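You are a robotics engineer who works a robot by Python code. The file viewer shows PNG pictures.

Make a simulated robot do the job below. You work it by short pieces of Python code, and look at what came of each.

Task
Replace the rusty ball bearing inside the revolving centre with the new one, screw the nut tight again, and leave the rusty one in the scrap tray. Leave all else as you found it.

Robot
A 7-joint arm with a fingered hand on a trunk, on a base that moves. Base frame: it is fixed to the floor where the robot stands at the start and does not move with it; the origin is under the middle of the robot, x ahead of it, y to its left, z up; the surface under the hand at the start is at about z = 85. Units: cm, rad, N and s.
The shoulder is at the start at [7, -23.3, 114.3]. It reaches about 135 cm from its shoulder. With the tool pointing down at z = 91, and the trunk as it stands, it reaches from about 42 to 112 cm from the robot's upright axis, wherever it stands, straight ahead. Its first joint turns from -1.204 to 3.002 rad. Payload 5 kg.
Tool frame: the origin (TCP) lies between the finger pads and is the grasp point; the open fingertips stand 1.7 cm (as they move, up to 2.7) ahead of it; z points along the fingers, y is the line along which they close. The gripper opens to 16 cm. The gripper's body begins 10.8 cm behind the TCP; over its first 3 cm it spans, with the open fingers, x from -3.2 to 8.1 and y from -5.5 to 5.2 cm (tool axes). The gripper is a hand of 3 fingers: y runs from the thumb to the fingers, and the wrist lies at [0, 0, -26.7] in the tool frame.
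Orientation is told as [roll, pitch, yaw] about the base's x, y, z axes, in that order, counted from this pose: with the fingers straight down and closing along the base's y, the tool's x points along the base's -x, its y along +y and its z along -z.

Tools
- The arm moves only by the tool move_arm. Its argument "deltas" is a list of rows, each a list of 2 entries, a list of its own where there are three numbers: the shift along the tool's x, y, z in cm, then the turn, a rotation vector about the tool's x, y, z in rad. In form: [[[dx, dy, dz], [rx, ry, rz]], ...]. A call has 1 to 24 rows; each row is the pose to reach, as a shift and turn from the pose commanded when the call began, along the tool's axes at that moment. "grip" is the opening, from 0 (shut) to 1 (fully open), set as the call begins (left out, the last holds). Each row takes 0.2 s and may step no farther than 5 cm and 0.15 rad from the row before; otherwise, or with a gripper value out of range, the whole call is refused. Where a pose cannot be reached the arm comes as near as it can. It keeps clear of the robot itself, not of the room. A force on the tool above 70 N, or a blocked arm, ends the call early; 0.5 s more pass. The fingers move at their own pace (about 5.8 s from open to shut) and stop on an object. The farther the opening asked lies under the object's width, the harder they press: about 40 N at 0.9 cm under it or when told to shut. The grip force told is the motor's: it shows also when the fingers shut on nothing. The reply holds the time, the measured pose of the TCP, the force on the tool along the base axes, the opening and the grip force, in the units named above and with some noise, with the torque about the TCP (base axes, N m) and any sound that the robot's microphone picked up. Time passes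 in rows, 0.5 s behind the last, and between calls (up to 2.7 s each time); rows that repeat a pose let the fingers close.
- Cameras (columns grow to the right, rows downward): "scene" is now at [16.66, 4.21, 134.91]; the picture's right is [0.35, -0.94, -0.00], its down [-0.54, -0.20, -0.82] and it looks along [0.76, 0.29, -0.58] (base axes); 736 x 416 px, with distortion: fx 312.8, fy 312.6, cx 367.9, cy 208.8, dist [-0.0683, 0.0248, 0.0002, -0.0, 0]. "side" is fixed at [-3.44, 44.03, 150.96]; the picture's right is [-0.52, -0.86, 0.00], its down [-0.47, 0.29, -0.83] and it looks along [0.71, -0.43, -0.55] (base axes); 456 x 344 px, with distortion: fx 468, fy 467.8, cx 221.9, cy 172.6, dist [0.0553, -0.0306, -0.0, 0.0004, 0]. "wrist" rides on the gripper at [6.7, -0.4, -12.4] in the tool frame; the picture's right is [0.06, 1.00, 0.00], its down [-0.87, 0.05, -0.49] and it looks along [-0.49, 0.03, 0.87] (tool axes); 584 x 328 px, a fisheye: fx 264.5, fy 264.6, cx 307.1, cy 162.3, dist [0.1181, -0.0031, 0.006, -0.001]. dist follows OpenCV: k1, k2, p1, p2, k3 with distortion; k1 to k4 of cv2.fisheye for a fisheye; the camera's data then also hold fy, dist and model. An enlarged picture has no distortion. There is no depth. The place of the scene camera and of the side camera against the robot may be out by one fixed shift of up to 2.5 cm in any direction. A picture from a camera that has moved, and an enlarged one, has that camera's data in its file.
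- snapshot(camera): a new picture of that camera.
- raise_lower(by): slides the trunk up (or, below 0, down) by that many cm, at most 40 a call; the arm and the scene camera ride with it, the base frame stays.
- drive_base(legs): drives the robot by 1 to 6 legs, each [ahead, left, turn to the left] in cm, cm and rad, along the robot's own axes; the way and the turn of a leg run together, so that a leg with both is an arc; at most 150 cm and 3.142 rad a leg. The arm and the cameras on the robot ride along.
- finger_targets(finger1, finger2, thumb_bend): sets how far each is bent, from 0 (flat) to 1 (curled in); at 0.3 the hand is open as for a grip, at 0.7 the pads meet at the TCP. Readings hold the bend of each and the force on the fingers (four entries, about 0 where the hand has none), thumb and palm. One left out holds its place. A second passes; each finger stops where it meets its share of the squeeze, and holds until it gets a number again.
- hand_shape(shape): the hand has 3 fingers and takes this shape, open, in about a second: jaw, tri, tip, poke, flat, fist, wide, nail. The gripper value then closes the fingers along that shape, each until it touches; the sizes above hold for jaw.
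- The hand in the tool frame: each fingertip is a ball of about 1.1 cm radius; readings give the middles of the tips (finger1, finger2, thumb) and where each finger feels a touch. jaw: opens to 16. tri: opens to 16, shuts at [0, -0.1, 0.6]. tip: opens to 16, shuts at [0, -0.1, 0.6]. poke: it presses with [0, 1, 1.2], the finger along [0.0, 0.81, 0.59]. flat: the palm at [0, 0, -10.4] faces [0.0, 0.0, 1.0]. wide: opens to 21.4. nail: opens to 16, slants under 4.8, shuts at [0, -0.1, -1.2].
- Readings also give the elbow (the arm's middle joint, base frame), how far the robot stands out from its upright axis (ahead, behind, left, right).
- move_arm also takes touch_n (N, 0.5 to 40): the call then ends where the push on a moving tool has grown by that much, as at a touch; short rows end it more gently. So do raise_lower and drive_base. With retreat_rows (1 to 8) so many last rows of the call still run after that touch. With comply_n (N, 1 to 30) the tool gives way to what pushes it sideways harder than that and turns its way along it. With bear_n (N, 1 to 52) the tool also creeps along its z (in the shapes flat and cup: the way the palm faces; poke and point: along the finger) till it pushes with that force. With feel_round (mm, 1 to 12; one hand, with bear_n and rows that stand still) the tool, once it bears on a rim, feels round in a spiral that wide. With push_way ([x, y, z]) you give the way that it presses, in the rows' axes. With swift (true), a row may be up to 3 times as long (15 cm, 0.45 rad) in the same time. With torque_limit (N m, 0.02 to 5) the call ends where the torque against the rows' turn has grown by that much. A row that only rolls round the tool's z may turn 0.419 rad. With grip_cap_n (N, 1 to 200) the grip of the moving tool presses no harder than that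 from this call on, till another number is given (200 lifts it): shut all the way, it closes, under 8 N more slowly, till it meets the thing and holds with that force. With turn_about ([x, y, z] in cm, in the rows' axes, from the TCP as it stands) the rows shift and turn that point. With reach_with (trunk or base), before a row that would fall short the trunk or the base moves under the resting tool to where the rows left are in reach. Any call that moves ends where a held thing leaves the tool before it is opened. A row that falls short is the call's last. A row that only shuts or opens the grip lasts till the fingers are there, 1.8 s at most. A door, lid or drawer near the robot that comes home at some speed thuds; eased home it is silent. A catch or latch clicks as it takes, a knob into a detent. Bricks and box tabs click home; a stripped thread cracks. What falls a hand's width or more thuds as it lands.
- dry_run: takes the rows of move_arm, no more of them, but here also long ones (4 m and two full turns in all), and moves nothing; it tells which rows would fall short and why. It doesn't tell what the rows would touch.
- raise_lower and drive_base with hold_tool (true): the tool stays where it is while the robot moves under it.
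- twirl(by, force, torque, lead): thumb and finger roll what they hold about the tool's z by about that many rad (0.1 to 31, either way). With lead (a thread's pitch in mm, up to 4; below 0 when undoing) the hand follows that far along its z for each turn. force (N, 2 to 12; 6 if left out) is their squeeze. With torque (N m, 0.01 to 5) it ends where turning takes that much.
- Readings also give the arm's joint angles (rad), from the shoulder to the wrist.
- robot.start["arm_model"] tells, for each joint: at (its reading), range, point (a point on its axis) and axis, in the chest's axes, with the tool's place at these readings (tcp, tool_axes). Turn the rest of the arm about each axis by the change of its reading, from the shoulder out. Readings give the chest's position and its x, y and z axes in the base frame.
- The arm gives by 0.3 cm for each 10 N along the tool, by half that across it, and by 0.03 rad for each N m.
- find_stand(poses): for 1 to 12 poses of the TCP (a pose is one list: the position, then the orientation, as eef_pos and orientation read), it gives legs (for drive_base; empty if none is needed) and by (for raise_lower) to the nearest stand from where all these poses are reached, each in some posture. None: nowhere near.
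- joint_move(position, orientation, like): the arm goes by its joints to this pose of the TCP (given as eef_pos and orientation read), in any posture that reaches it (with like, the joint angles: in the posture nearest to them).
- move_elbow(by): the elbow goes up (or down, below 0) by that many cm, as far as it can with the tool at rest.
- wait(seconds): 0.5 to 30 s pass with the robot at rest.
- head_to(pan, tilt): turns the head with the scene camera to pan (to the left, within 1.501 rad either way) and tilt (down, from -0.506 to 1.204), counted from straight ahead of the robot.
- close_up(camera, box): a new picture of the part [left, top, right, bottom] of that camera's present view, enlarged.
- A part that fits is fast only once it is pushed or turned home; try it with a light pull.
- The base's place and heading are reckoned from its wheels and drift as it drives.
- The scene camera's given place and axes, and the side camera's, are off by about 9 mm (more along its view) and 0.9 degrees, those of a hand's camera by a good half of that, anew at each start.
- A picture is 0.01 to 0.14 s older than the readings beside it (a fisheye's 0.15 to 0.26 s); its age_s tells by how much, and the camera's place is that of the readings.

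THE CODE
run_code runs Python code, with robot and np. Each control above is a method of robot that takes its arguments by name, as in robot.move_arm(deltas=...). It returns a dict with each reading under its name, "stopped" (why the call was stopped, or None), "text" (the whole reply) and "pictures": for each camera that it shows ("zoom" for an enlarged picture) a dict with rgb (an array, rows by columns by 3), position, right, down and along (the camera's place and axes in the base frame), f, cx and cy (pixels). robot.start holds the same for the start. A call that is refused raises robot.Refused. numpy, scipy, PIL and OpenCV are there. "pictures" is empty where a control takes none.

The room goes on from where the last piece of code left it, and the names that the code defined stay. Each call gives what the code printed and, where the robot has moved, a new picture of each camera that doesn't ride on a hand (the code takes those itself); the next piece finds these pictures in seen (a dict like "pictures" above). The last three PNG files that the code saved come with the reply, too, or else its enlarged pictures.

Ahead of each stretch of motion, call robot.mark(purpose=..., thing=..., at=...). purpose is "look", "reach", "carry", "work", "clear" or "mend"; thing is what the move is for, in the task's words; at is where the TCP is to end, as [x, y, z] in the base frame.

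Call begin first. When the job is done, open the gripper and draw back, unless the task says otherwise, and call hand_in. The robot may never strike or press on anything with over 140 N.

Request:
begin()

```text
The code runs in /workdir/runs/start0.
time: 0.0
eef_pos: [59.09, 36.38, 115.37]
orientation: [0.002, 0.004, 0.0]
wrist_force: [0.8, 0.0, -0.2]
moment: [0.01, 0.02, 0.0]
width: 15.98
grasp_force: 0.1
shape: jaw
bend: [0.3, 0.3, 0.3]
finger forces: [0.0, 0.0, 0.0, 0.1, 0.0, 0.0]
fingertips: [[1.48, 9.02, 0.74], [-1.49, 9.05, 0.71], [-0.06, -9.19, 0.54]]
joint angles: [2.304, -0.244, -1.67, 1.339, -1.461, 0.754, 1.59]
elbow: [47.16, -6.19, 150.04]
trunk travel left (down, up): [-53.3, 40.7]
robot x, y, heading: [0.02, -0.25, 0.002]
stands out: [64.6, 28.0, 46.6, 31.7]
chest position: [0.48, 0.07, 114.29]
chest axes: [[1.0, 0.0, -0.004], [0.0, 1.0, -0.0001], [0.004, 0.0001, 1.0]]
head pan, tilt: [0.361, 0.614]
at 0 s; pictures: scene, side
```

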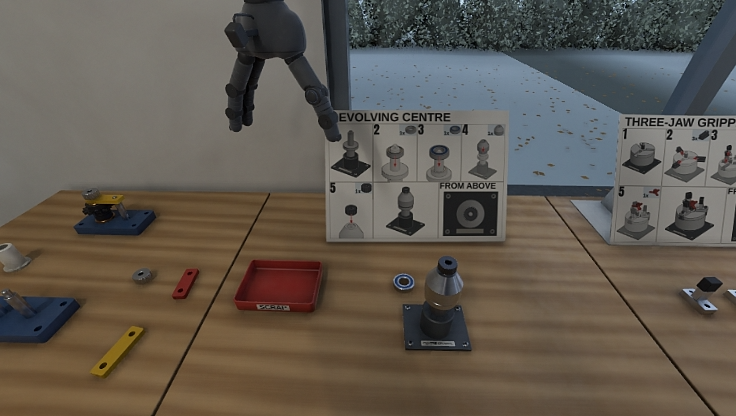

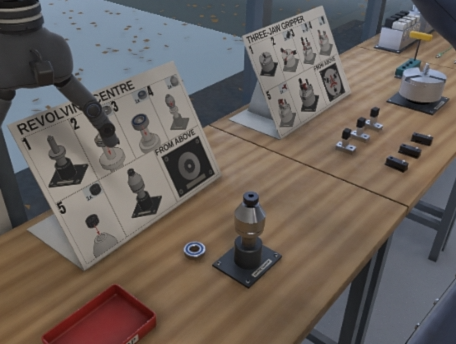

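```python
from PIL import Image
print(robot.start.keys())
def zoom(cam, box, name):
    r = robot.close_up(camera=cam, box=box)
    p = r['pictures']['zoom']
    Image.fromarray(p['rgb']).save(name)
    print(name, p['rgb'].shape, {k:v for k,v in p.items() if k!='rgb'})
    return p
z1=zoom('scene',[320,105,515,250],'card.png')
z2=zoom('scene',[380,245,500,360],'centre.png')
z3=zoom('side',[175,180,295,295],'centre_side.png')
print(robot.start['arm_model'])
for k,p in robot.start['pictures'].items(): print(k,{a:b for a,b in p.items() if a!='rgb'})
```

```text
dict_keys(['stopped', 'text', 'time', 'eef_pos', 'orientation', 'wrist_force', 'moment', 'width', 'grasp_force', 'shape', 'bend', 'finger forces', 'fingertips', 'joint angles', 'elbow', 'trunk travel left (down, up)', 'robot x, y, heading', 'stands out', 'chest position', 'chest axes', 'head pan, tilt', 'pictures', 'arm_model'])
card.png (416, 736, 3) {'position': array([ 16.66,   4.21, 134.91]), 'right': array([ 0.3529, -0.9357, -0.0013]), 'down': array([-0.542 , -0.2033, -0.8155]), 'along': array([ 0.7627,  0.2885, -0.5788]), 'f': 879.8, 'cx': 224.6, 'cy': 298.2, 'age_s': 0.024}
centre.png (416, 736, 3) {'position': array([ 16.66,   4.21, 134.91]), 'right': array([ 0.3529, -0.9357, -0.0013]), 'down': array([-0.542 , -0.2033, -0.8155]), 'along': array([ 0.7627,  0.2885, -0.5788]), 'f': 1094.3, 'cx': 109.7, 'cy': -126.9, 'age_s': 0.024}
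centre_side.png (347, 456, 3) {'position': array([ -3.44,  44.03, 150.96]), 'right': array([-0.5181, -0.8553,  0.    ]), 'down': array([-0.4707,  0.2851, -0.835 ]), 'along': array([ 0.7142, -0.4326, -0.5502]), 'f': 1415.6, 'cx': 188.5, 'cy': -22.4, 'age_s': 0.025}
{'at': [2.30453, -0.24487, -1.67045, 1.33954, -1.46032, 0.75346, 1.59069], 'range': [[-1.15192, 2.96706], [-0.40143, 2.56563], [-2.56563, 2.56563], [0.03491, 2.51327], [-1.46608, 1.46608], [-2.00713, 2.00713], [-3.00197, 3.00197]], 'point': [[6.55, -14.54, 0.08], [6.55, -23.33, 0.08], [18.64, -19.25, 11.07], [46.45, -6.08, 35.83], [51.55, 36.19, 35.04], [58.04, 36.32, 28.21], [58.08, 36.32, 22.71]], 'axis': [[0.0, -1.0, -0.0001], [0.6725, 0.0001, -0.7401], [0.718, 0.2424, 0.6525], [-0.687, 0.0964, 0.7202], [0.7245, 0.0147, 0.6892], [-0.0201, 0.9998, -0.0001], [0.0069, 0.0, -1.0]], 'slides': [False, False, False, False, False, False, False], 'tcp': [58.23, 36.32, 1.54], 'tool_axes': [[-1.0, -0.0002, -0.0069], [-0.0002, 1.0, 0.0], [0.0069, 0.0, -1.0]]}
scene {'position': array([ 16.66,   4.21, 134.91]), 'right': array([ 0.3529, -0.9357, -0.0013]), 'down': array([-0.542 , -0.2033, -0.8155]), 'along': array([ 0.7627,  0.2885, -0.5788]), 'f': 312.8, 'cx': 367.9, 'cy': 208.8, 'fy': 312.6, 'dist': array([-0.0683,  0.0248,  0.0002, -0.    ,  0.    ]), 'model': 'radial', 'age_s': 0.024}
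wrist {'position': array([ 52.43,  36.04, 127.77]), 'right': array([-6.360e-02,  9.979e-01, -4.000e-04]), 'down': array([0.8694, 0.0556, 0.491 ]), 'along': array([ 0.4901,  0.0309, -0.8711]), 'f': 264.5, 'cx': 307.1, 'cy': 162.3, 'fy': 264.6, 'dist': array([ 0.1181, -0.0031,  0.006 , -0.001 ]), 'model': 'fisheye', 'age_s': 0.183}
side {'position': array([ -3.44,  44.03, 150.96]), 'right': array([-0.5181, -0.8553,  0.    ]), 'down': array([-0.4707,  0.2851, -0.835 ]), 'along': array([ 0.7142, -0.4326, -0.5502]), 'f': 468.0, 'cx': 221.9, 'cy': 172.6, 'fy': 467.8, 'dist': array([ 0.0553, -0.0306, -0.    ,  0.0004,  0.    ]), 'model': 'radial', 'age_s': 0.025}
at 0 s; pictures: card.png, centre.png, centre_side.png
```

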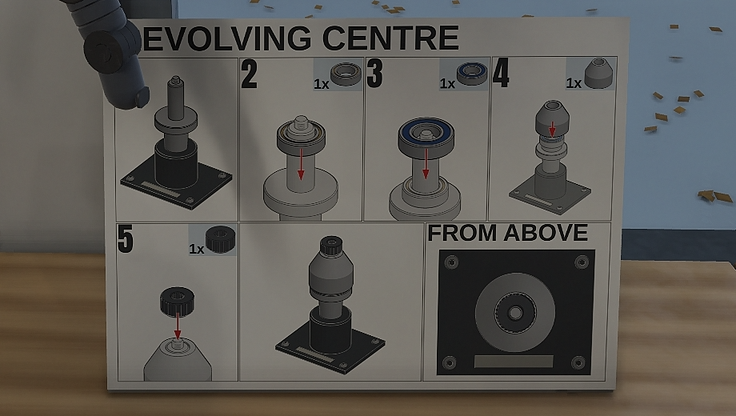

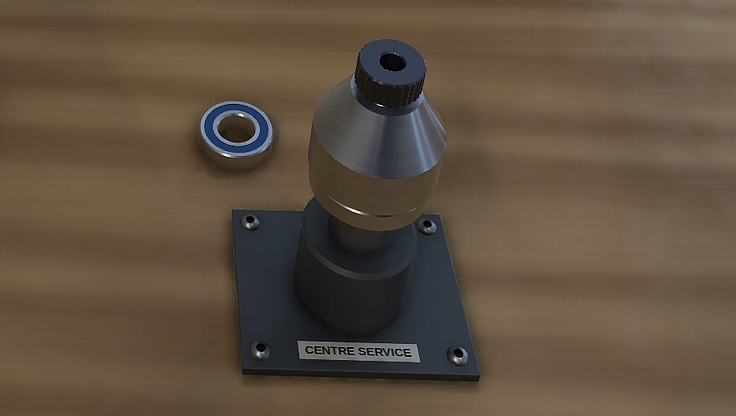

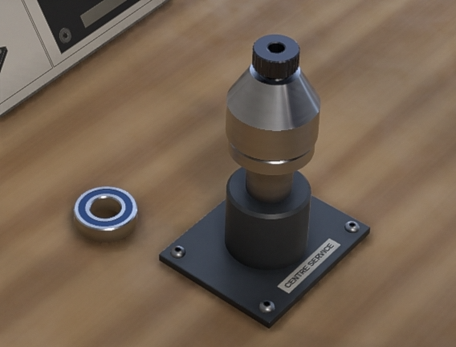

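```python
z1=zoom('scene',[325,122,420,185],'card1.png')
z1=zoom('scene',[412,122,507,185],'card2.png')
z1=zoom('scene',[325,180,440,243],'card3.png')
```

```text
card1.png (416, 736, 3) {'position': array([ 16.66,   4.21, 134.91]), 'right': array([ 0.3529, -0.9357, -0.0013]), 'down': array([-0.542 , -0.2033, -0.8155]), 'along': array([ 0.7627,  0.2885, -0.5788]), 'f': 2042.5, 'cx': 337.7, 'cy': 571.4, 'age_s': 0.024}
card2.png (416, 736, 3) {'position': array([ 16.66,   4.21, 134.91]), 'right': array([ 0.3529, -0.9357, -0.0013]), 'down': array([-0.542 , -0.2033, -0.8155]), 'along': array([ 0.7627,  0.2885, -0.5788]), 'f': 2015.6, 'cx': -230.6, 'cy': 569.9, 'age_s': 0.024}
card3.png (416, 736, 3) {'position': array([ 16.66,   4.21, 134.91]), 'right': array([ 0.3529, -0.9357, -0.0013]), 'down': array([-0.542 , -0.2033, -0.8155]), 'along': array([ 0.7627,  0.2885, -0.5788]), 'f': 1996.1, 'cx': 274.0, 'cy': 190.5, 'age_s': 0.024}
at 0 s; pictures: card1.png, card2.png, card3.png
```

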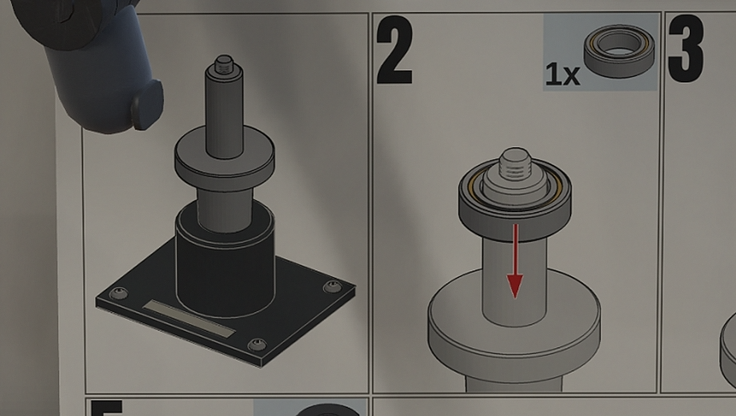

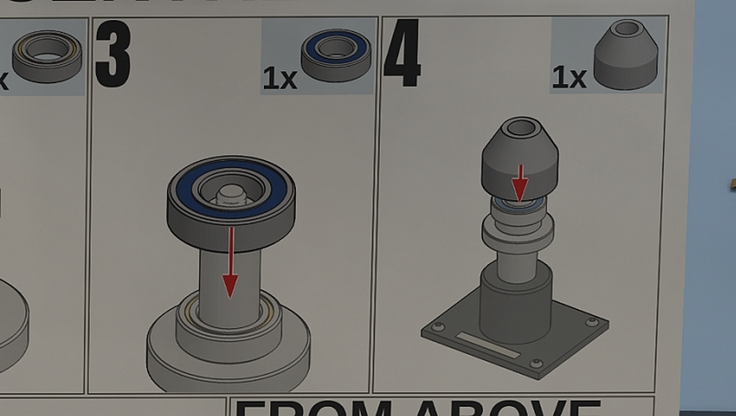

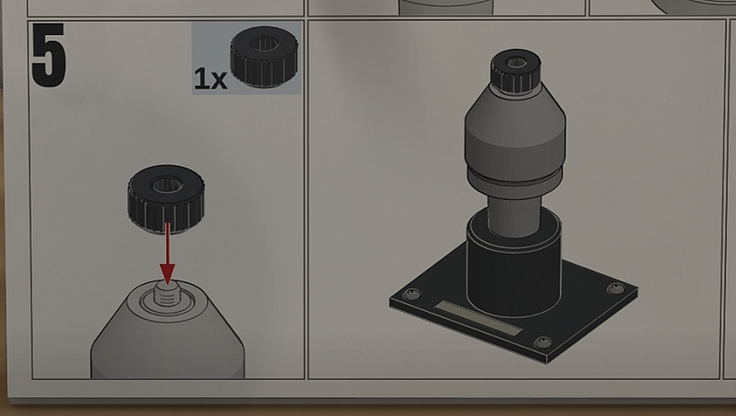

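```python
import cv2
from scipy.spatial.transform import Rotation as Rot
def ray(p,u,v):
    if 'dist' in p and p.get('dist') is not None:
        K=np.array([[p['f'],0,p['cx']],[0,p.get('fy',p['f']),p['cy']],[0,0,1]])
        pt=np.array([[[u,v]]],float)
        if p['model']=='fisheye': x,y=cv2.fisheye.undistortPoints(pt,K,np.array(p['dist'],float))[0,0]
        else: x,y=cv2.undistortPoints(pt,K,np.array(p['dist'],float))[0,0]
    else: x,y=(u-p['cx'])/p['f'],(v-p['cy'])/p['f']
    d=x*p['right']+y*p['down']+p['along']
    return np.array(p['position'],float),d/np.linalg.norm(d)
def onz(p,u,v,z):
    o,d=ray(p,u,v); return o+d*(z-o[2])/d[2]
def tri(*rs):
    A=np.zeros((3,3));b=np.zeros(3)
    for o,d in rs:
        M=np.eye(3)-np.outer(d,d);A+=M;b+=M@o
    x=np.linalg.solve(A,b)
    return x,[np.linalg.norm(np.cross(x-o,d)) for o,d in rs]
def proj(p,X):
    X=np.atleast_2d(X)-p['position']
    c=np.stack([X@p['right'],X@p['down'],X@p['along']],1)
    return np.stack([p['f']*c[:,0]/c[:,2]+p['cx'],p['f']*c[:,1]/c[:,2]+p['cy']],1)
np.set_printoptions(precision=3,suppress=True)
for n,a,b in [('nut',(392,61),(276,47)),('brg',(236,125),(105,205)),('s1',(250,219),(179,250)),('s2',(260,349),(268,304)),('s3',(458,353),(352,226))]:
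    print(n,tri(ray(z2,*a),ray(z3,*b)))
def zoom(cam, box, name):
    r = robot.close_up(camera=cam, box=box)
    p = r['pictures']['zoom']
    Image.fromarray(p['rgb']).save(name)
    return p
zs=zoom('scene',[385,250,505,318],'a.png')
zd=zoom('side',[212,185,288,245],'b.png')
w0=robot.snapshot(camera='wrist')['pictures']['wrist']
Image.fromarray(w0['rgb']).save('w.png')
```

```text
nut (array([ 51.527,   4.766, 101.802]), [np.float64(0.10484132848925755), np.float64(0.10484132848924974)])
brg (array([59.125, 12.576, 86.958]), [np.float64(0.01259102458039743), np.float64(0.012591024580379742)])
s1 (array([53.531, 10.249, 86.413]), [np.float64(0.022655105218217453), np.float64(0.02265510521822079)])
s2 (array([46.648,  7.945, 86.355]), [np.float64(0.05227914179371893), np.float64(0.05227914179371439)])
s3 (array([50.005, -0.948, 85.863]), [np.float64(0.01815176480619761), np.float64(0.018151764806203678)])
at 0 s; pictures: a.png, b.png, w.png
```

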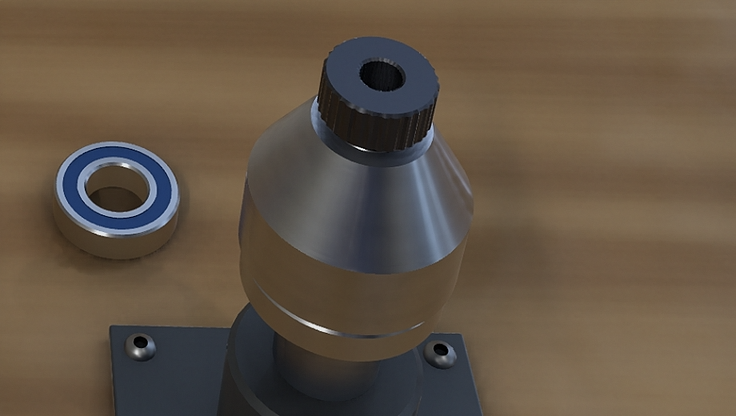

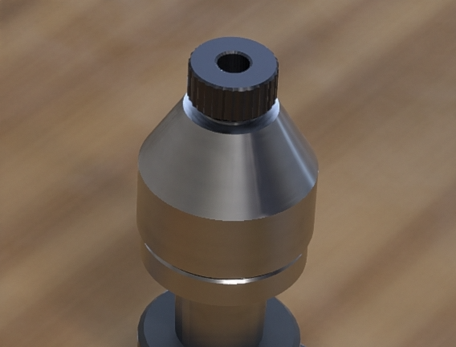

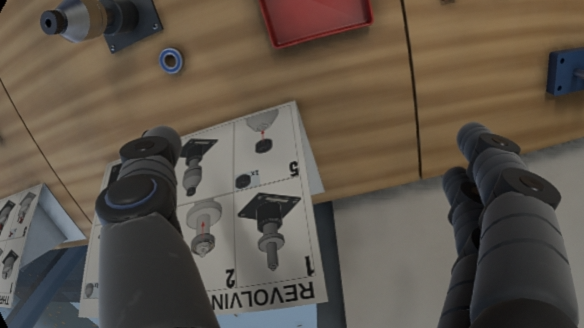

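```python
zw=zoom('wrist',[30,0,200,90],'w.png')
for p in (zs,zd,zw): print({a:b for a,b in p.items() if a!='rgb'})
zh=zoom('scene',[215,70,350,150],'h1.png')
zh2=zoom('side',[0,60,140,165],'h2.png')
def pose(r):
    o=r['orientation']
    R=Rot.from_euler('xyz',o).as_matrix()@np.diag([-1,1,-1.])
    return np.array(r['eef_pos'],float),R
P,R=pose(robot.start)
tips=np.array(robot.start['fingertips'])@R.T+P
print(tips, proj(zh,tips), proj(zh2,tips))
```

```text
{'position': array([ 16.66,   4.21, 134.91]), 'right': array([ 0.353, -0.936, -0.001]), 'down': array([-0.542, -0.203, -0.816]), 'along': array([ 0.763,  0.288, -0.579]), 'f': 1854.3, 'cx': -97.3, 'cy': -244.7, 'age_s': 0.024}
{'position': array([ -3.44,  44.03, 150.96]), 'right': array([-0.518, -0.855,  0.   ]), 'down': array([-0.471,  0.285, -0.835]), 'along': array([ 0.714, -0.433, -0.55 ]), 'f': 2707.3, 'cx': 65.7, 'cy': -71.7, 'age_s': 0.025}
{'position': array([ 52.43,  36.04, 127.77]), 'right': array([-0.064,  0.998, -0.   ]), 'down': array([0.869, 0.056, 0.491]), 'along': array([ 0.49 ,  0.031, -0.871]), 'f': 512.8, 'cx': 802.8, 'cy': 600.8, 'age_s': 0.183}
[[ 57.607  45.401 114.654]
 [ 60.577  45.431 114.672]
 [ 59.148  27.191 114.811]] [[120.606 311.009]
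 [175.425 282.397]
 [603.967 362.267]] [[-79.651 419.273]
 [-90.848 384.362]
 [337.596 283.255]]
at 0 s; pictures: w.png, h1.png, h2.png
```

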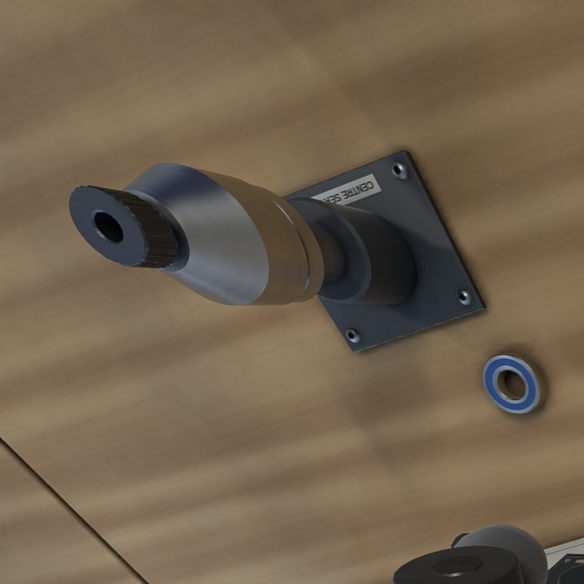

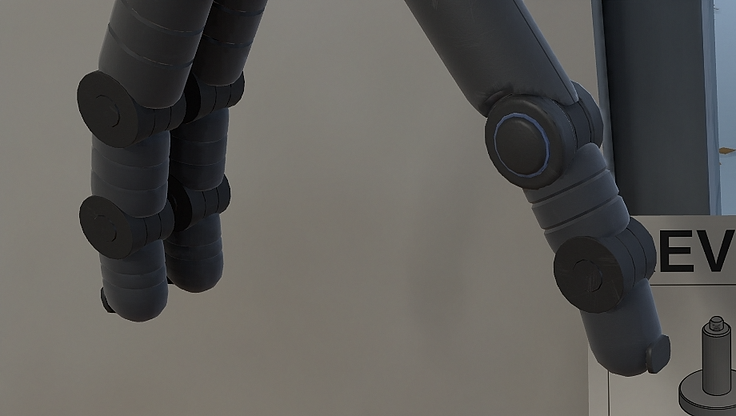

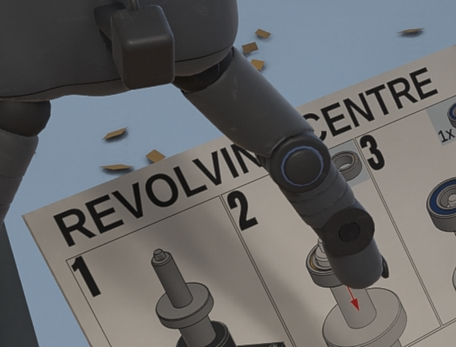

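```python
zt1=zoom('wrist',[110,105,210,185],'t1.png')
zt2=zoom('wrist',[430,110,540,210],'t2.png')
print(proj(zt1,tips),proj(zt2,tips))
for p in (zt1,zt2): print({a:b for a,b in p.items() if a!='rgb'})
print(robot.close_up(camera='wrist',box=[430,110,540,210])['text'])
print(robot.snapshot(camera='wrist').keys())
```

```text
[[1811.057  263.202]
 [1728.252  474.823]
 [ 258.207  297.959]] [[  144.244   203.468]
 [   76.428   376.783]
 [-1127.514   231.934]]
{'position': array([ 52.43,  36.04, 127.77]), 'right': array([-0.064,  0.998, -0.   ]), 'down': array([0.869, 0.056, 0.491]), 'along': array([ 0.49 ,  0.031, -0.871]), 'f': 1213.7, 'cx': 1043.1, 'cy': 384.0, 'age_s': 0.183}
{'position': array([ 52.43,  36.04, 127.77]), 'right': array([-0.064,  0.998, -0.   ]), 'down': array([0.869, 0.056, 0.491]), 'along': array([ 0.49 ,  0.031, -0.871]), 'f': 994.0, 'cx': -484.7, 'cy': 302.4, 'age_s': 0.183}
3.76 times; it has an f, cx and cy of its own
dict_keys(['stopped', 'text', 'taken', 'pictures'])
at 0 s; pictures: t1.png, t2.png
```

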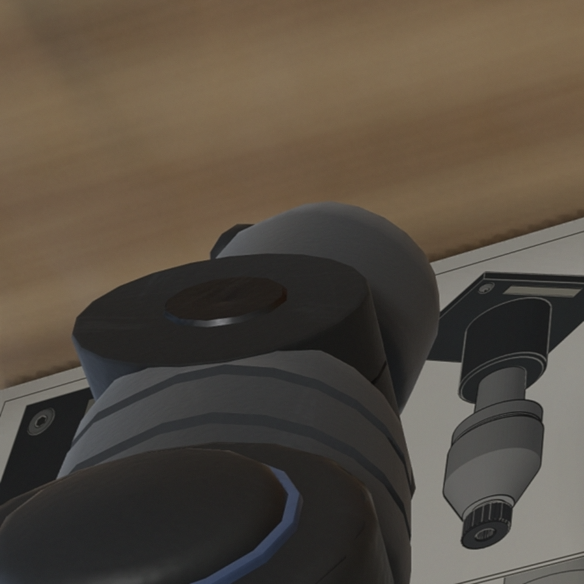

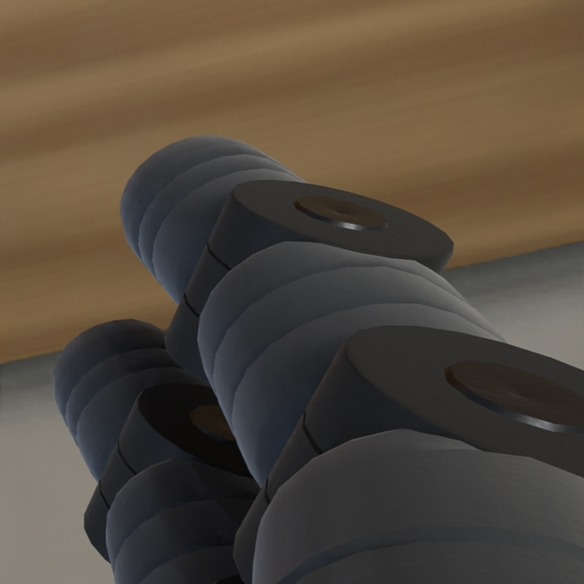

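```python
from scipy.optimize import least_squares
# observations: (cam, picture, toolR, key or known point, u, v, sigma_rad)
OBS=[]; SIL=[]
def addobs(cam,p,R,key,u,v,s=0.001): OBS.append((cam,{a:b for a,b in p.items() if a!='rgb'},R,key,u,v,s))
R0=R.copy();P0=P.copy()
for n,a,b in [('nut',(392,61),(276,47)),('brg',(236,125),(105,205)),('s1',(250,219),(179,250)),('s2',(260,349),(268,304)),('s3',(458,353),(352,226))]:
    addobs('scene',z2,None,n,*a,0.0012);addobs('side',z3,None,n,*b,0.0012)
addobs('scene',z2,None,'s4',429,224)
addobs('scene',zs,None,'nut',381.5,74.5,.0006);addobs('side',zd,None,'nut',233.5,62,.0006)
addobs('scene',zs,None,'brg',116,188.5,.0006);addobs('scene',zs,None,'s1',139.5,343,.0006);addobs('scene',zs,None,'s4',441,349,.0006)
for n,a in [('nut',(109,227)),('brg',(511.5,384.5)),('s1',(463,297.5)),('s2',(398,170)),('s4',(351,335))]: addobs('wrist',zw,R0,n,*a,0.001)
for t,a in zip(tips,[(135,290),(194,264),(627,340)]): addobs('scene',zh,None,t,*a,0.002)
addobs('side',zh2,None,tips[2],356,262,0.002)
for a in [(330,203),(370,210),(400,229),(425,260),(438,295),(438,320)]: SIL.append((zt1,R0,tips[2],1,*a))
for a in [(200,136),(170,141),(145,158),(127,182),(120,208),(124,232)]: SIL.append((zt2,R0,tips[0],0,*a))
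for a in [(115,319),(90,324),(68,342),(55,365),(54,390)]: SIL.append((zt2,R0,tips[1],0,*a))
CAL={'scene':np.zeros(6),'side':np.zeros(6),'wrist':np.zeros(6)}
def corr(cam,p,R=None,c=None):
    c=CAL[cam] if c is None else c
    q=dict(p)
    if cam=='wrist': dt=R@c[:3]; dR=Rot.from_rotvec(R@c[3:]).as_matrix()
    else: dt=c[:3]; dR=Rot.from_rotvec(c[3:]).as_matrix()
    q['position']=p['position']+dt
    for k in('right','down','along'): q[k]=dR@p[k]
    return q
PTS={'nut':[51.5,4.8,101.8],'brg':[59,12.6,87],'s1':[53.5,10.2,86.4],'s2':[46.6,7.9,86.4],'s3':[50,-1,86],'s4':[57,1.3,86]}
EXTRA=lambda pts:[]
def solve():
    keys=list(PTS)
    def unpack(x):
        c={'scene':np.r_[x[0:3]+x[18:21],x[3:6]],'side':np.r_[x[6:9]+x[18:21],x[9:12]],'wrist':x[12:18]}
        return c,x[21:23],{k:x[23+3*i:26+3*i] for i,k in enumerate(keys)}
    def res(x):
        c,rad,pts=unpack(x)
        r=list(x[0:3]/.55)+list(x[3:6]/.009)+list(x[6:9]/.55)+list(x[9:12]/.009)+list(x[12:15]/.3)+list(x[15:18]/.005)+list(x[18:21]/1.2)+list((rad-1.1)/.1)
        for cam,p,R,key,u,v,s in OBS:
            o,d=ray(corr(cam,p,R,c[cam]),u,v)
            X=(pts[key] if isinstance(key,str) else key)-o
            r+=list(np.cross(d,X/np.linalg.norm(X))/s)
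        for p,R,X,i,u,v in SIL:
            o,d=ray(corr('wrist',p,R,c['wrist']),u,v)
            r.append((np.linalg.norm(np.cross(X-o,d))-rad[i])/.08)
        zs_=np.array([pts[k][2] for k in('s1','s2','s3','s4')]); r+=list((zs_-zs_.mean())/.03)
        r+=list(((pts['s1']+pts['s3'])/2-pts['nut'])[:2]/.1)+list(((pts['s2']+pts['s4'])/2-pts['nut'])[:2]/.1)
        r+=EXTRA(pts)
        return np.array(r)
    x0=np.r_[np.zeros(21),1.1,1.1,np.concatenate([PTS[k] for k in keys])]
    s=least_squares(res,x0,loss='soft_l1',f_scale=2)
    c,rad,pts=unpack(s.x); sd=np.sqrt(np.diag(np.linalg.inv(s.jac.T@s.jac)))
    CAL.update(c);PTS.update(pts)
    print('cost',s.cost,len(s.fun),'rad',rad)
    for k in c:print(k,c[k])
    for i,k in enumerate(keys):print(k,pts[k],sd[23+3*i:26+3*i])
    return s
s=solve()
print(s.fun[-8:])
```

```text
cost 11.700383182656049 123 rad [1.033 1.159]
scene [-0.011  0.796 -1.058  0.005 -0.001  0.   ]
side [-0.171  0.892 -0.392 -0.005  0.006  0.006]
wrist [ 0.016 -0.77   0.033  0.003 -0.002  0.   ]
nut [ 51.195   5.731 101.218] [0.14  0.228 0.22 ]
brg [58.636 13.545 86.27 ] [0.16  0.19  0.341]
s1 [53.105 11.242 85.976] [0.15  0.202 0.353]
s2 [46.263  8.927 85.975] [0.159 0.221 0.355]
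s3 [49.254  0.251 85.975] [0.176 0.295 0.356]
s4 [56.068  2.499 85.988] [0.176 0.282 0.358]
[-0.09  -0.111 -0.102  0.303 -0.162  0.155 -0.299 -0.179]
at 0 s; pictures: none, as the robot has not moved
```

```python
def circ(c,r,z,n=120):
    t=np.linspace(0,2*np.pi,n,endpoint=False); return np.stack([c[0]+r*np.cos(t),c[1]+r*np.sin(t),np.full(n,z)],1)
def overlay(p,circs,name,scale=2,gain=1.5):
    im=cv2.resize(np.clip(p['rgb']*gain,0,255).astype(np.uint8),None,fx=scale,fy=scale,interpolation=cv2.INTER_CUBIC)
    for c in circs:
        for u,v in proj(p,c):
            if abs(u)<5000 and abs(v)<5000: cv2.circle(im,(int(round((u+.5)*scale-.5)),int(round((v+.5)*scale-.5))),1,(0,255,0),-1)
    Image.fromarray(im).save(name)
C=PTS['nut'].copy();B=PTS['brg'].copy();zt=C[2]
cs=[circ(C,1.5,zt,50),circ(C,.55,zt,30),circ(C,1.5,zt-1.4,50),circ(C,1.6,zt-1.8,50),circ(C,3.1,zt-5,50),circ(C,3.1,zt-7.8,50),circ(C,2.9,zt-9.2,50),circ(B,2.1,B[2],50),circ(B,1.0,B[2],30),circ(B,2.1,B[2]-1.2,50)]
overlay(corr('scene',zs),cs,'a.png');overlay(corr('side',zd),cs,'b.png')
ztr=zoom('scene',[215,245,345,325],'tray.png')
def Rdown(yaw): return Rot.from_euler('z',yaw).as_matrix()@np.diag([-1,1,-1.])
def row(P0,R0,P,R): return [list(map(float,R0.T@(np.array(P)-P0))),list(map(float,Rot.from_matrix(R0.T@R).as_rotvec()))]
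for yaw in (0,0.5,-0.5,1.0,1.57):
    print(yaw,robot.dry_run(deltas=[row(P0,R0,[51.2,5.7,110],Rdown(yaw)),row(P0,R0,[51.2,5.7,101],Rdown(yaw)),row(P0,R0,[51.2,5.7,94],Rdown(yaw)),row(P0,R0,[58.6,13.5,86.5],Rdown(yaw))])['text'])
```

```text
0 every row is in reach
fingertips at the last pose, as now bent (base frame): [[57.2, 22.4, 85.9], [60.2, 22.4, 85.9], [58.7, 4.2, 86.1]]
0.5 every row is in reach
fingertips at the last pose, as now bent (base frame): [[53.0, 20.6, 85.8], [55.7, 22.0, 85.9], [63.1, 5.3, 86.1]]
-0.5 every row is in reach
fingertips at the last pose, as now bent (base frame): [[61.7, 22.0, 85.9], [64.3, 20.6, 85.9], [54.2, 5.3, 86.1]]
1.0 every row is in reach
fingertips at the last pose, as now bent (base frame): [[50.3, 17.0, 85.8], [51.9, 19.5, 85.8], [66.4, 8.4, 86.1]]
1.57 every row is in reach
fingertips at the last pose, as now bent (base frame): [[49.7, 11.9, 85.9], [49.7, 14.9, 85.8], [67.9, 13.4, 86.1]]
at 0 s; pictures: scene, side, a.png, b.png, tray.png
```

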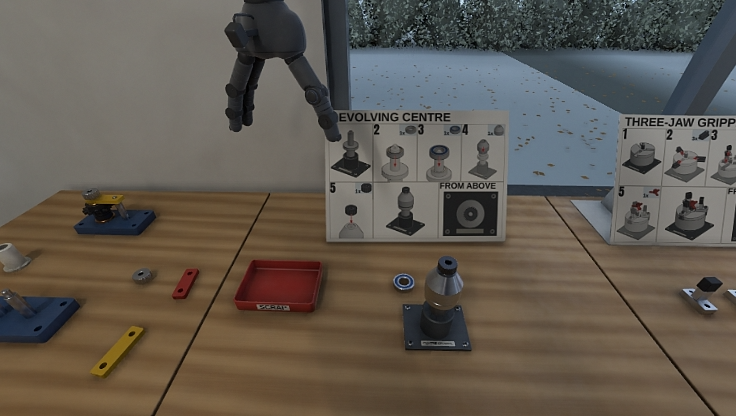

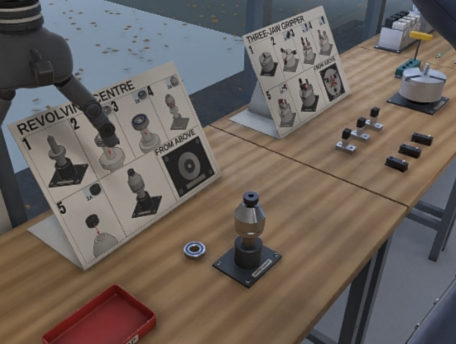

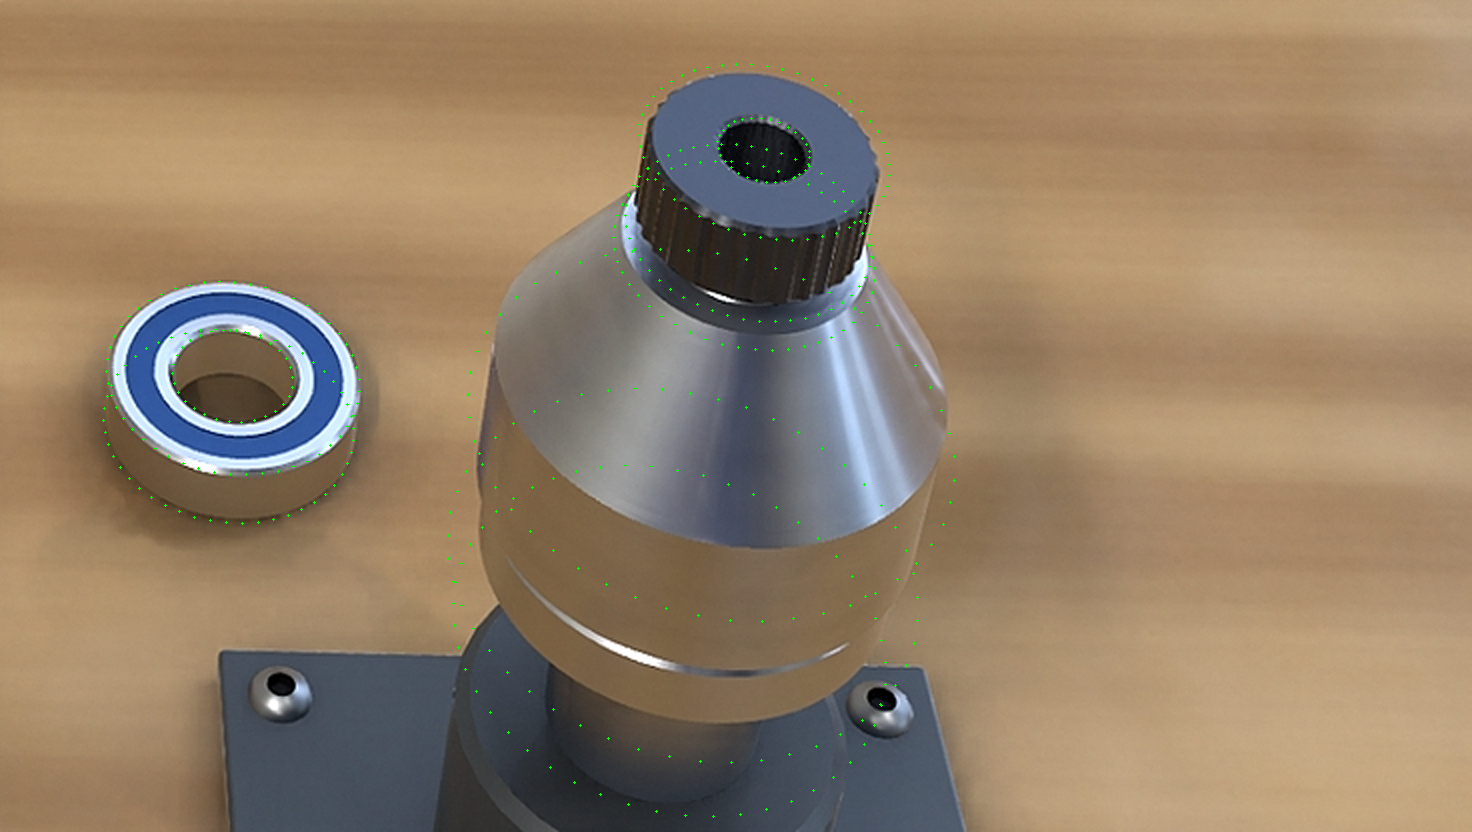

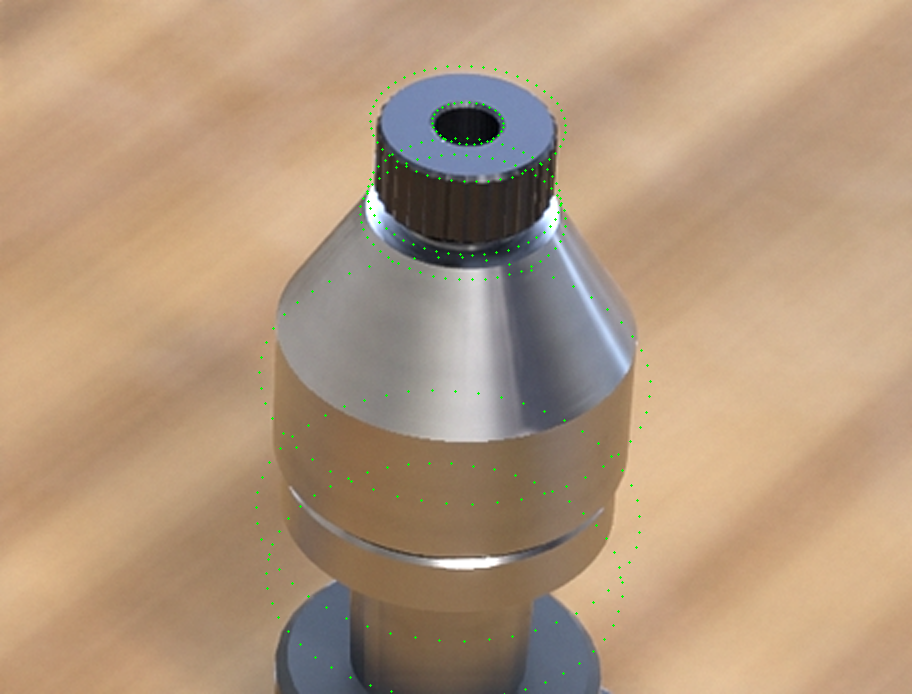

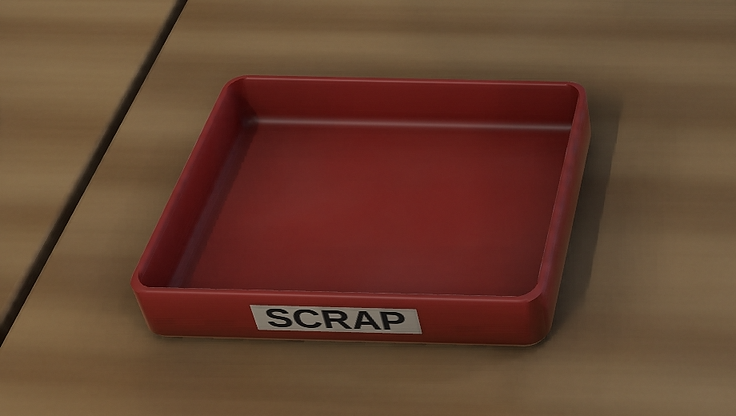

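```python
cs=[circ(C,1.4,zt,50),circ(C,.5,zt,30),circ(C,1.4,zt-1.25,50),circ(C,1.5,zt-1.6,50),circ(C,2.85,zt-4.0,70),circ(C,2.85,zt-7.0,70),circ(C,2.7,zt-7.5,70),circ(C,2.7,zt-8.7,70),circ(B,2.1,B[2],50),circ(B,1.0,B[2],30),circ(B,2.1,B[2]-1.2,50)]
overlay(corr('scene',zs),cs,'a.png');overlay(corr('side',zd),cs,'b.png');overlay(corr('wrist',zw,R0),cs,'c.png')
q=corr('scene',ztr)
print([onz(q,*a,85.05) for a in [(152,336),(545,346)]])
T=np.array([onz(q,*a,87.6) for a in [(130,290),(545,300),(587,83),(230,76)]]);print(T,T.mean(0))
q=corr('scene',robot.start['pictures']['scene'])
print('card',[onz(q,*a,85.05) for a in [(326,242),(505,241)]])
for a in [(520,330),(360,350),(520,290),(350,310),(540,380)]:print(a,onz(q,*a,85.05))
q=corr('side',robot.start['pictures']['side'])
print('edge',[onz(q,*a,85.05) for a in [(293,343),(408,208)]])
```

```text
[array([41.791, 41.037, 85.05 ]), array([46.467, 27.262, 85.05 ])]
[[41.789 41.221 87.6  ]
 [46.612 27.035 87.6  ]
 [56.791 30.674 87.6  ]
 [51.994 44.772 87.6  ]] [49.297 35.926 87.6  ]
card [array([65.082, 34.167, 85.05 ]), array([80.049, -5.603, 85.05 ])]
(520, 330) [55.737 -8.663 85.05 ]
(360, 350) [42.638 16.531 85.05 ]
(520, 290) [65.382 -8.771 85.05 ]
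(350, 310) [49.43 21.26 85.05]
(540, 380) [ 47.414 -11.547  85.05 ]
edge [array([32.031,  9.568, 85.05 ]), array([ 47.29 , -35.241,  85.05 ])]
at 0 s; pictures: a.png, b.png, c.png
```

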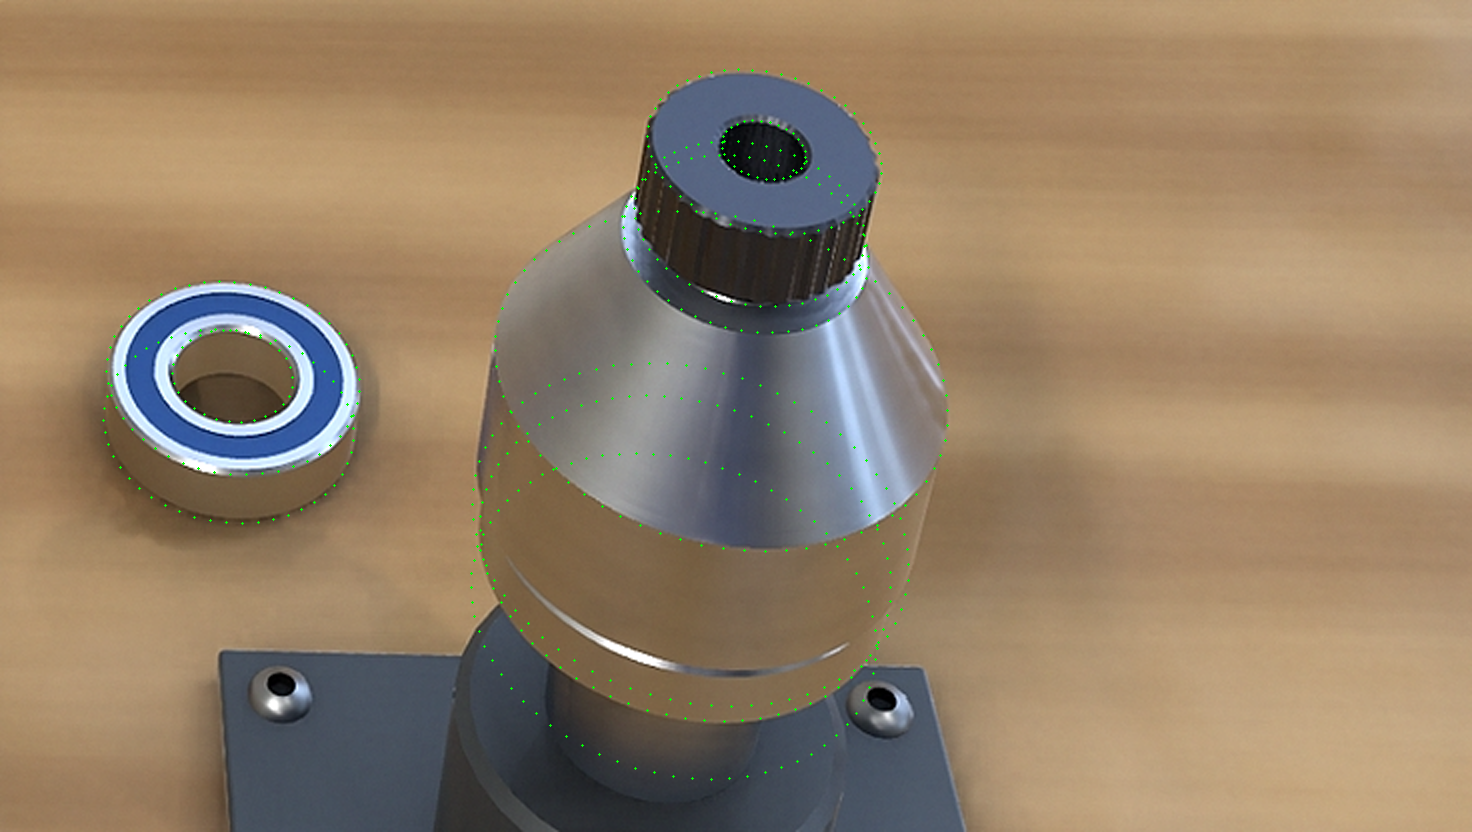

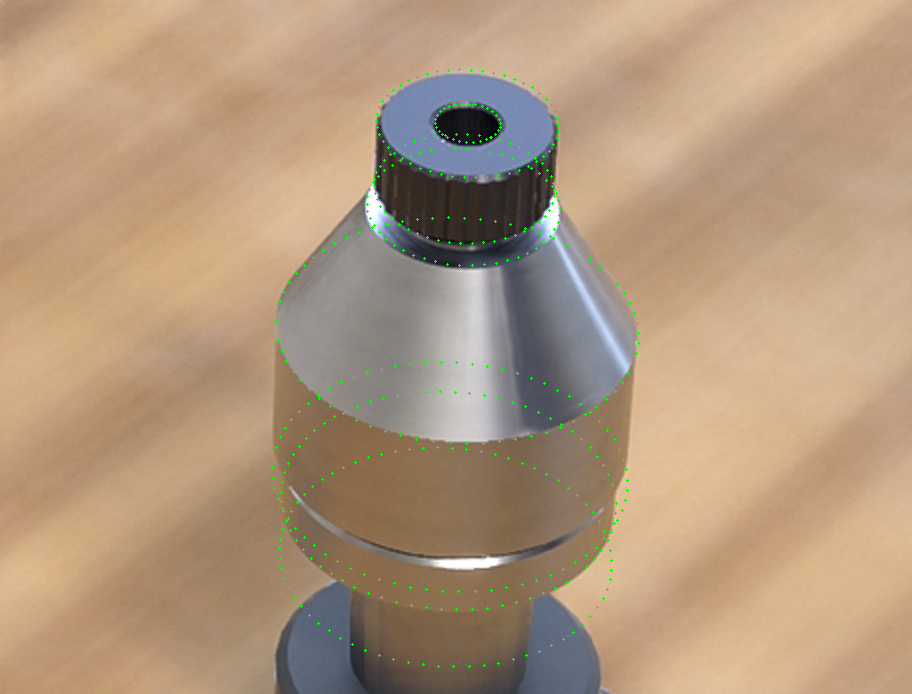

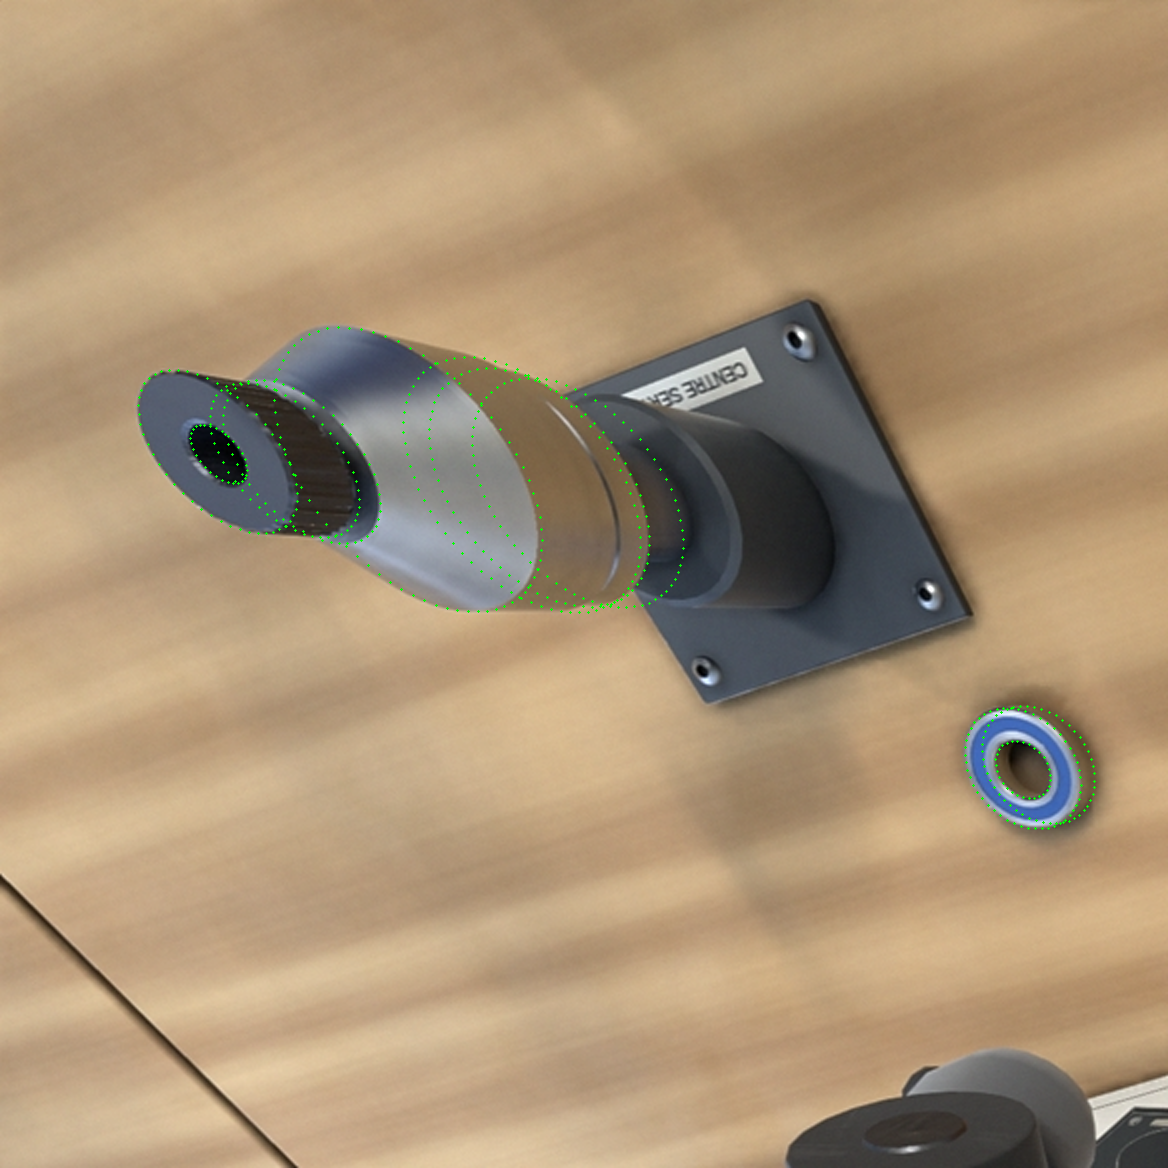

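```python
LAST=robot.start
def show(r,full=False):
    global LAST
    LAST=r
    if full: print(r['text'])
    else:
        skip=('joint angles','elbow','trunk travel','robot x','stands out','chest','head pan','shape','bend')
        print(' | '.join(l for l in r['text'].split('\n') if not l.startswith(skip)))
    return r
def path_rows(wps,yaw=0.0,step=3.0,blend=0.0,minrows=2,ease=True,Rg=None):
    P,R=pose(LAST); Rg=Rdown(yaw) if Rg is None else Rg
    pts=[P]+[np.array(w,float) for w in wps]
    dense=[pts[0]]
    for i in range(1,len(pts)-1):
        a,b,c=pts[i-1],pts[i],pts[i+1]
        la,lc=np.linalg.norm(a-b),np.linalg.norm(c-b)
        p0=b+(a-b)/la*min(blend,la/2);p2=b+(c-b)/lc*min(blend,lc/2)
        for t in np.linspace(0,1,12): dense.append((1-t)**2*p0+2*t*(1-t)*b+t*t*p2)
    dense.append(pts[-1]);dense=np.array(dense)
    s=np.r_[0,np.cumsum(np.linalg.norm(np.diff(dense,axis=0),axis=1)+1e-9)]
    rv=Rot.from_matrix(R.T@Rg).as_rotvec()
    k=1.3 if ease else 1
    n=int(min(24,max(minrows,np.ceil(k*s[-1]/step),np.ceil(k*np.linalg.norm(rv)/.14))))
    t=np.arange(1,n+1)/n
    u=(.5*t+.5*(.5-.5*np.cos(np.pi*t))) if ease else t
    return [[list(map(float,R.T@(np.array([np.interp(x*s[-1],s,dense[:,j]) for j in range(3)])-P))),list(map(float,rv*x))] for x in u]
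def go(wps,yaw=0.0,step=3.0,blend=0.0,minrows=2,ease=True,full=False,Rg=None,**kw):
    return show(robot.move_arm(deltas=path_rows(wps,yaw,step,blend,minrows,ease,Rg),**kw),full)
def still(n=1,**kw): return show(robot.move_arm(deltas=[[[0,0,0],[0,0,0]]]*n,**kw))
def wsnap(name='w.png'):
    p=robot.snapshot(camera='wrist')['pictures']['wrist']
    Image.fromarray(cv2.resize(p['rgb'],None,fx=2,fy=2,interpolation=cv2.INTER_CUBIC)).save(name);return p
robot.mark(purpose='reach',thing='nut',at=[51.2,5.8,101.2])
show(robot.hand_shape(shape='tip'))
r=go([[51.2,5.8,111],[51.2,5.8,105.5]],step=2.6,blend=6,grip=0.33,full=True)
print(r['pictures'].keys())
w1=wsnap()
```

```text
time: 0.9 | eef_pos: [59.12, 36.36, 115.36] | orientation: [0.002, 0.004, 0.0] | wrist_force: [0.1, -0.2, 0.3] | moment: [-0.01, -0.02, 0.0] | width: 15.98 | grasp_force: 0.0 | finger forces: [0.1, 0.0, 0.0, 0.0, 0.0, 0.1] | fingertips: [[1.48, 9.02, 0.74], [-1.49, 9.05, 0.71], [-0.06, -9.19, 0.54]]
time: 5.9
eef_pos: [51.13, 5.81, 105.67]
orientation: [-0.002, -0.004, 0.002]
wrist_force: [-0.8, -0.5, 0.0]
moment: [0.0, -0.01, 0.0]
width: 5.31
grasp_force: 0.0
shape: tip
bend: [0.57, 0.57, 0.57]
finger forces: [0.0, 0.0, 0.0, 0.0, 0.0, 0.0]
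fingertips: [[1.57, 3.68, 0.62], [-1.52, 3.65, 0.62], [0.02, -3.75, 0.61]]
joint angles: [2.361, 0.3, -1.794, 2.176, -1.14, 0.621, 1.925]
elbow: [46.25, -36.43, 152.51]
joints allow a turn about the tool's z of: [1.047, -5.061]
trunk travel left (down, up): [-53.3, 40.7]
robot x, y, heading: [0.02, -0.25, 0.002]
stands out: [57.3, 28.0, 28.0, 45.3]
chest position: [0.37, -0.33, 114.27]
chest axes: [[1.0, 0.0, -0.0036], [0.0, 1.0, 0.0022], [0.0036, -0.0022, 1.0]]
head pan, tilt: [0.361, 0.614]
dict_keys([])
at 6 s; pictures: scene, side, w.png
```

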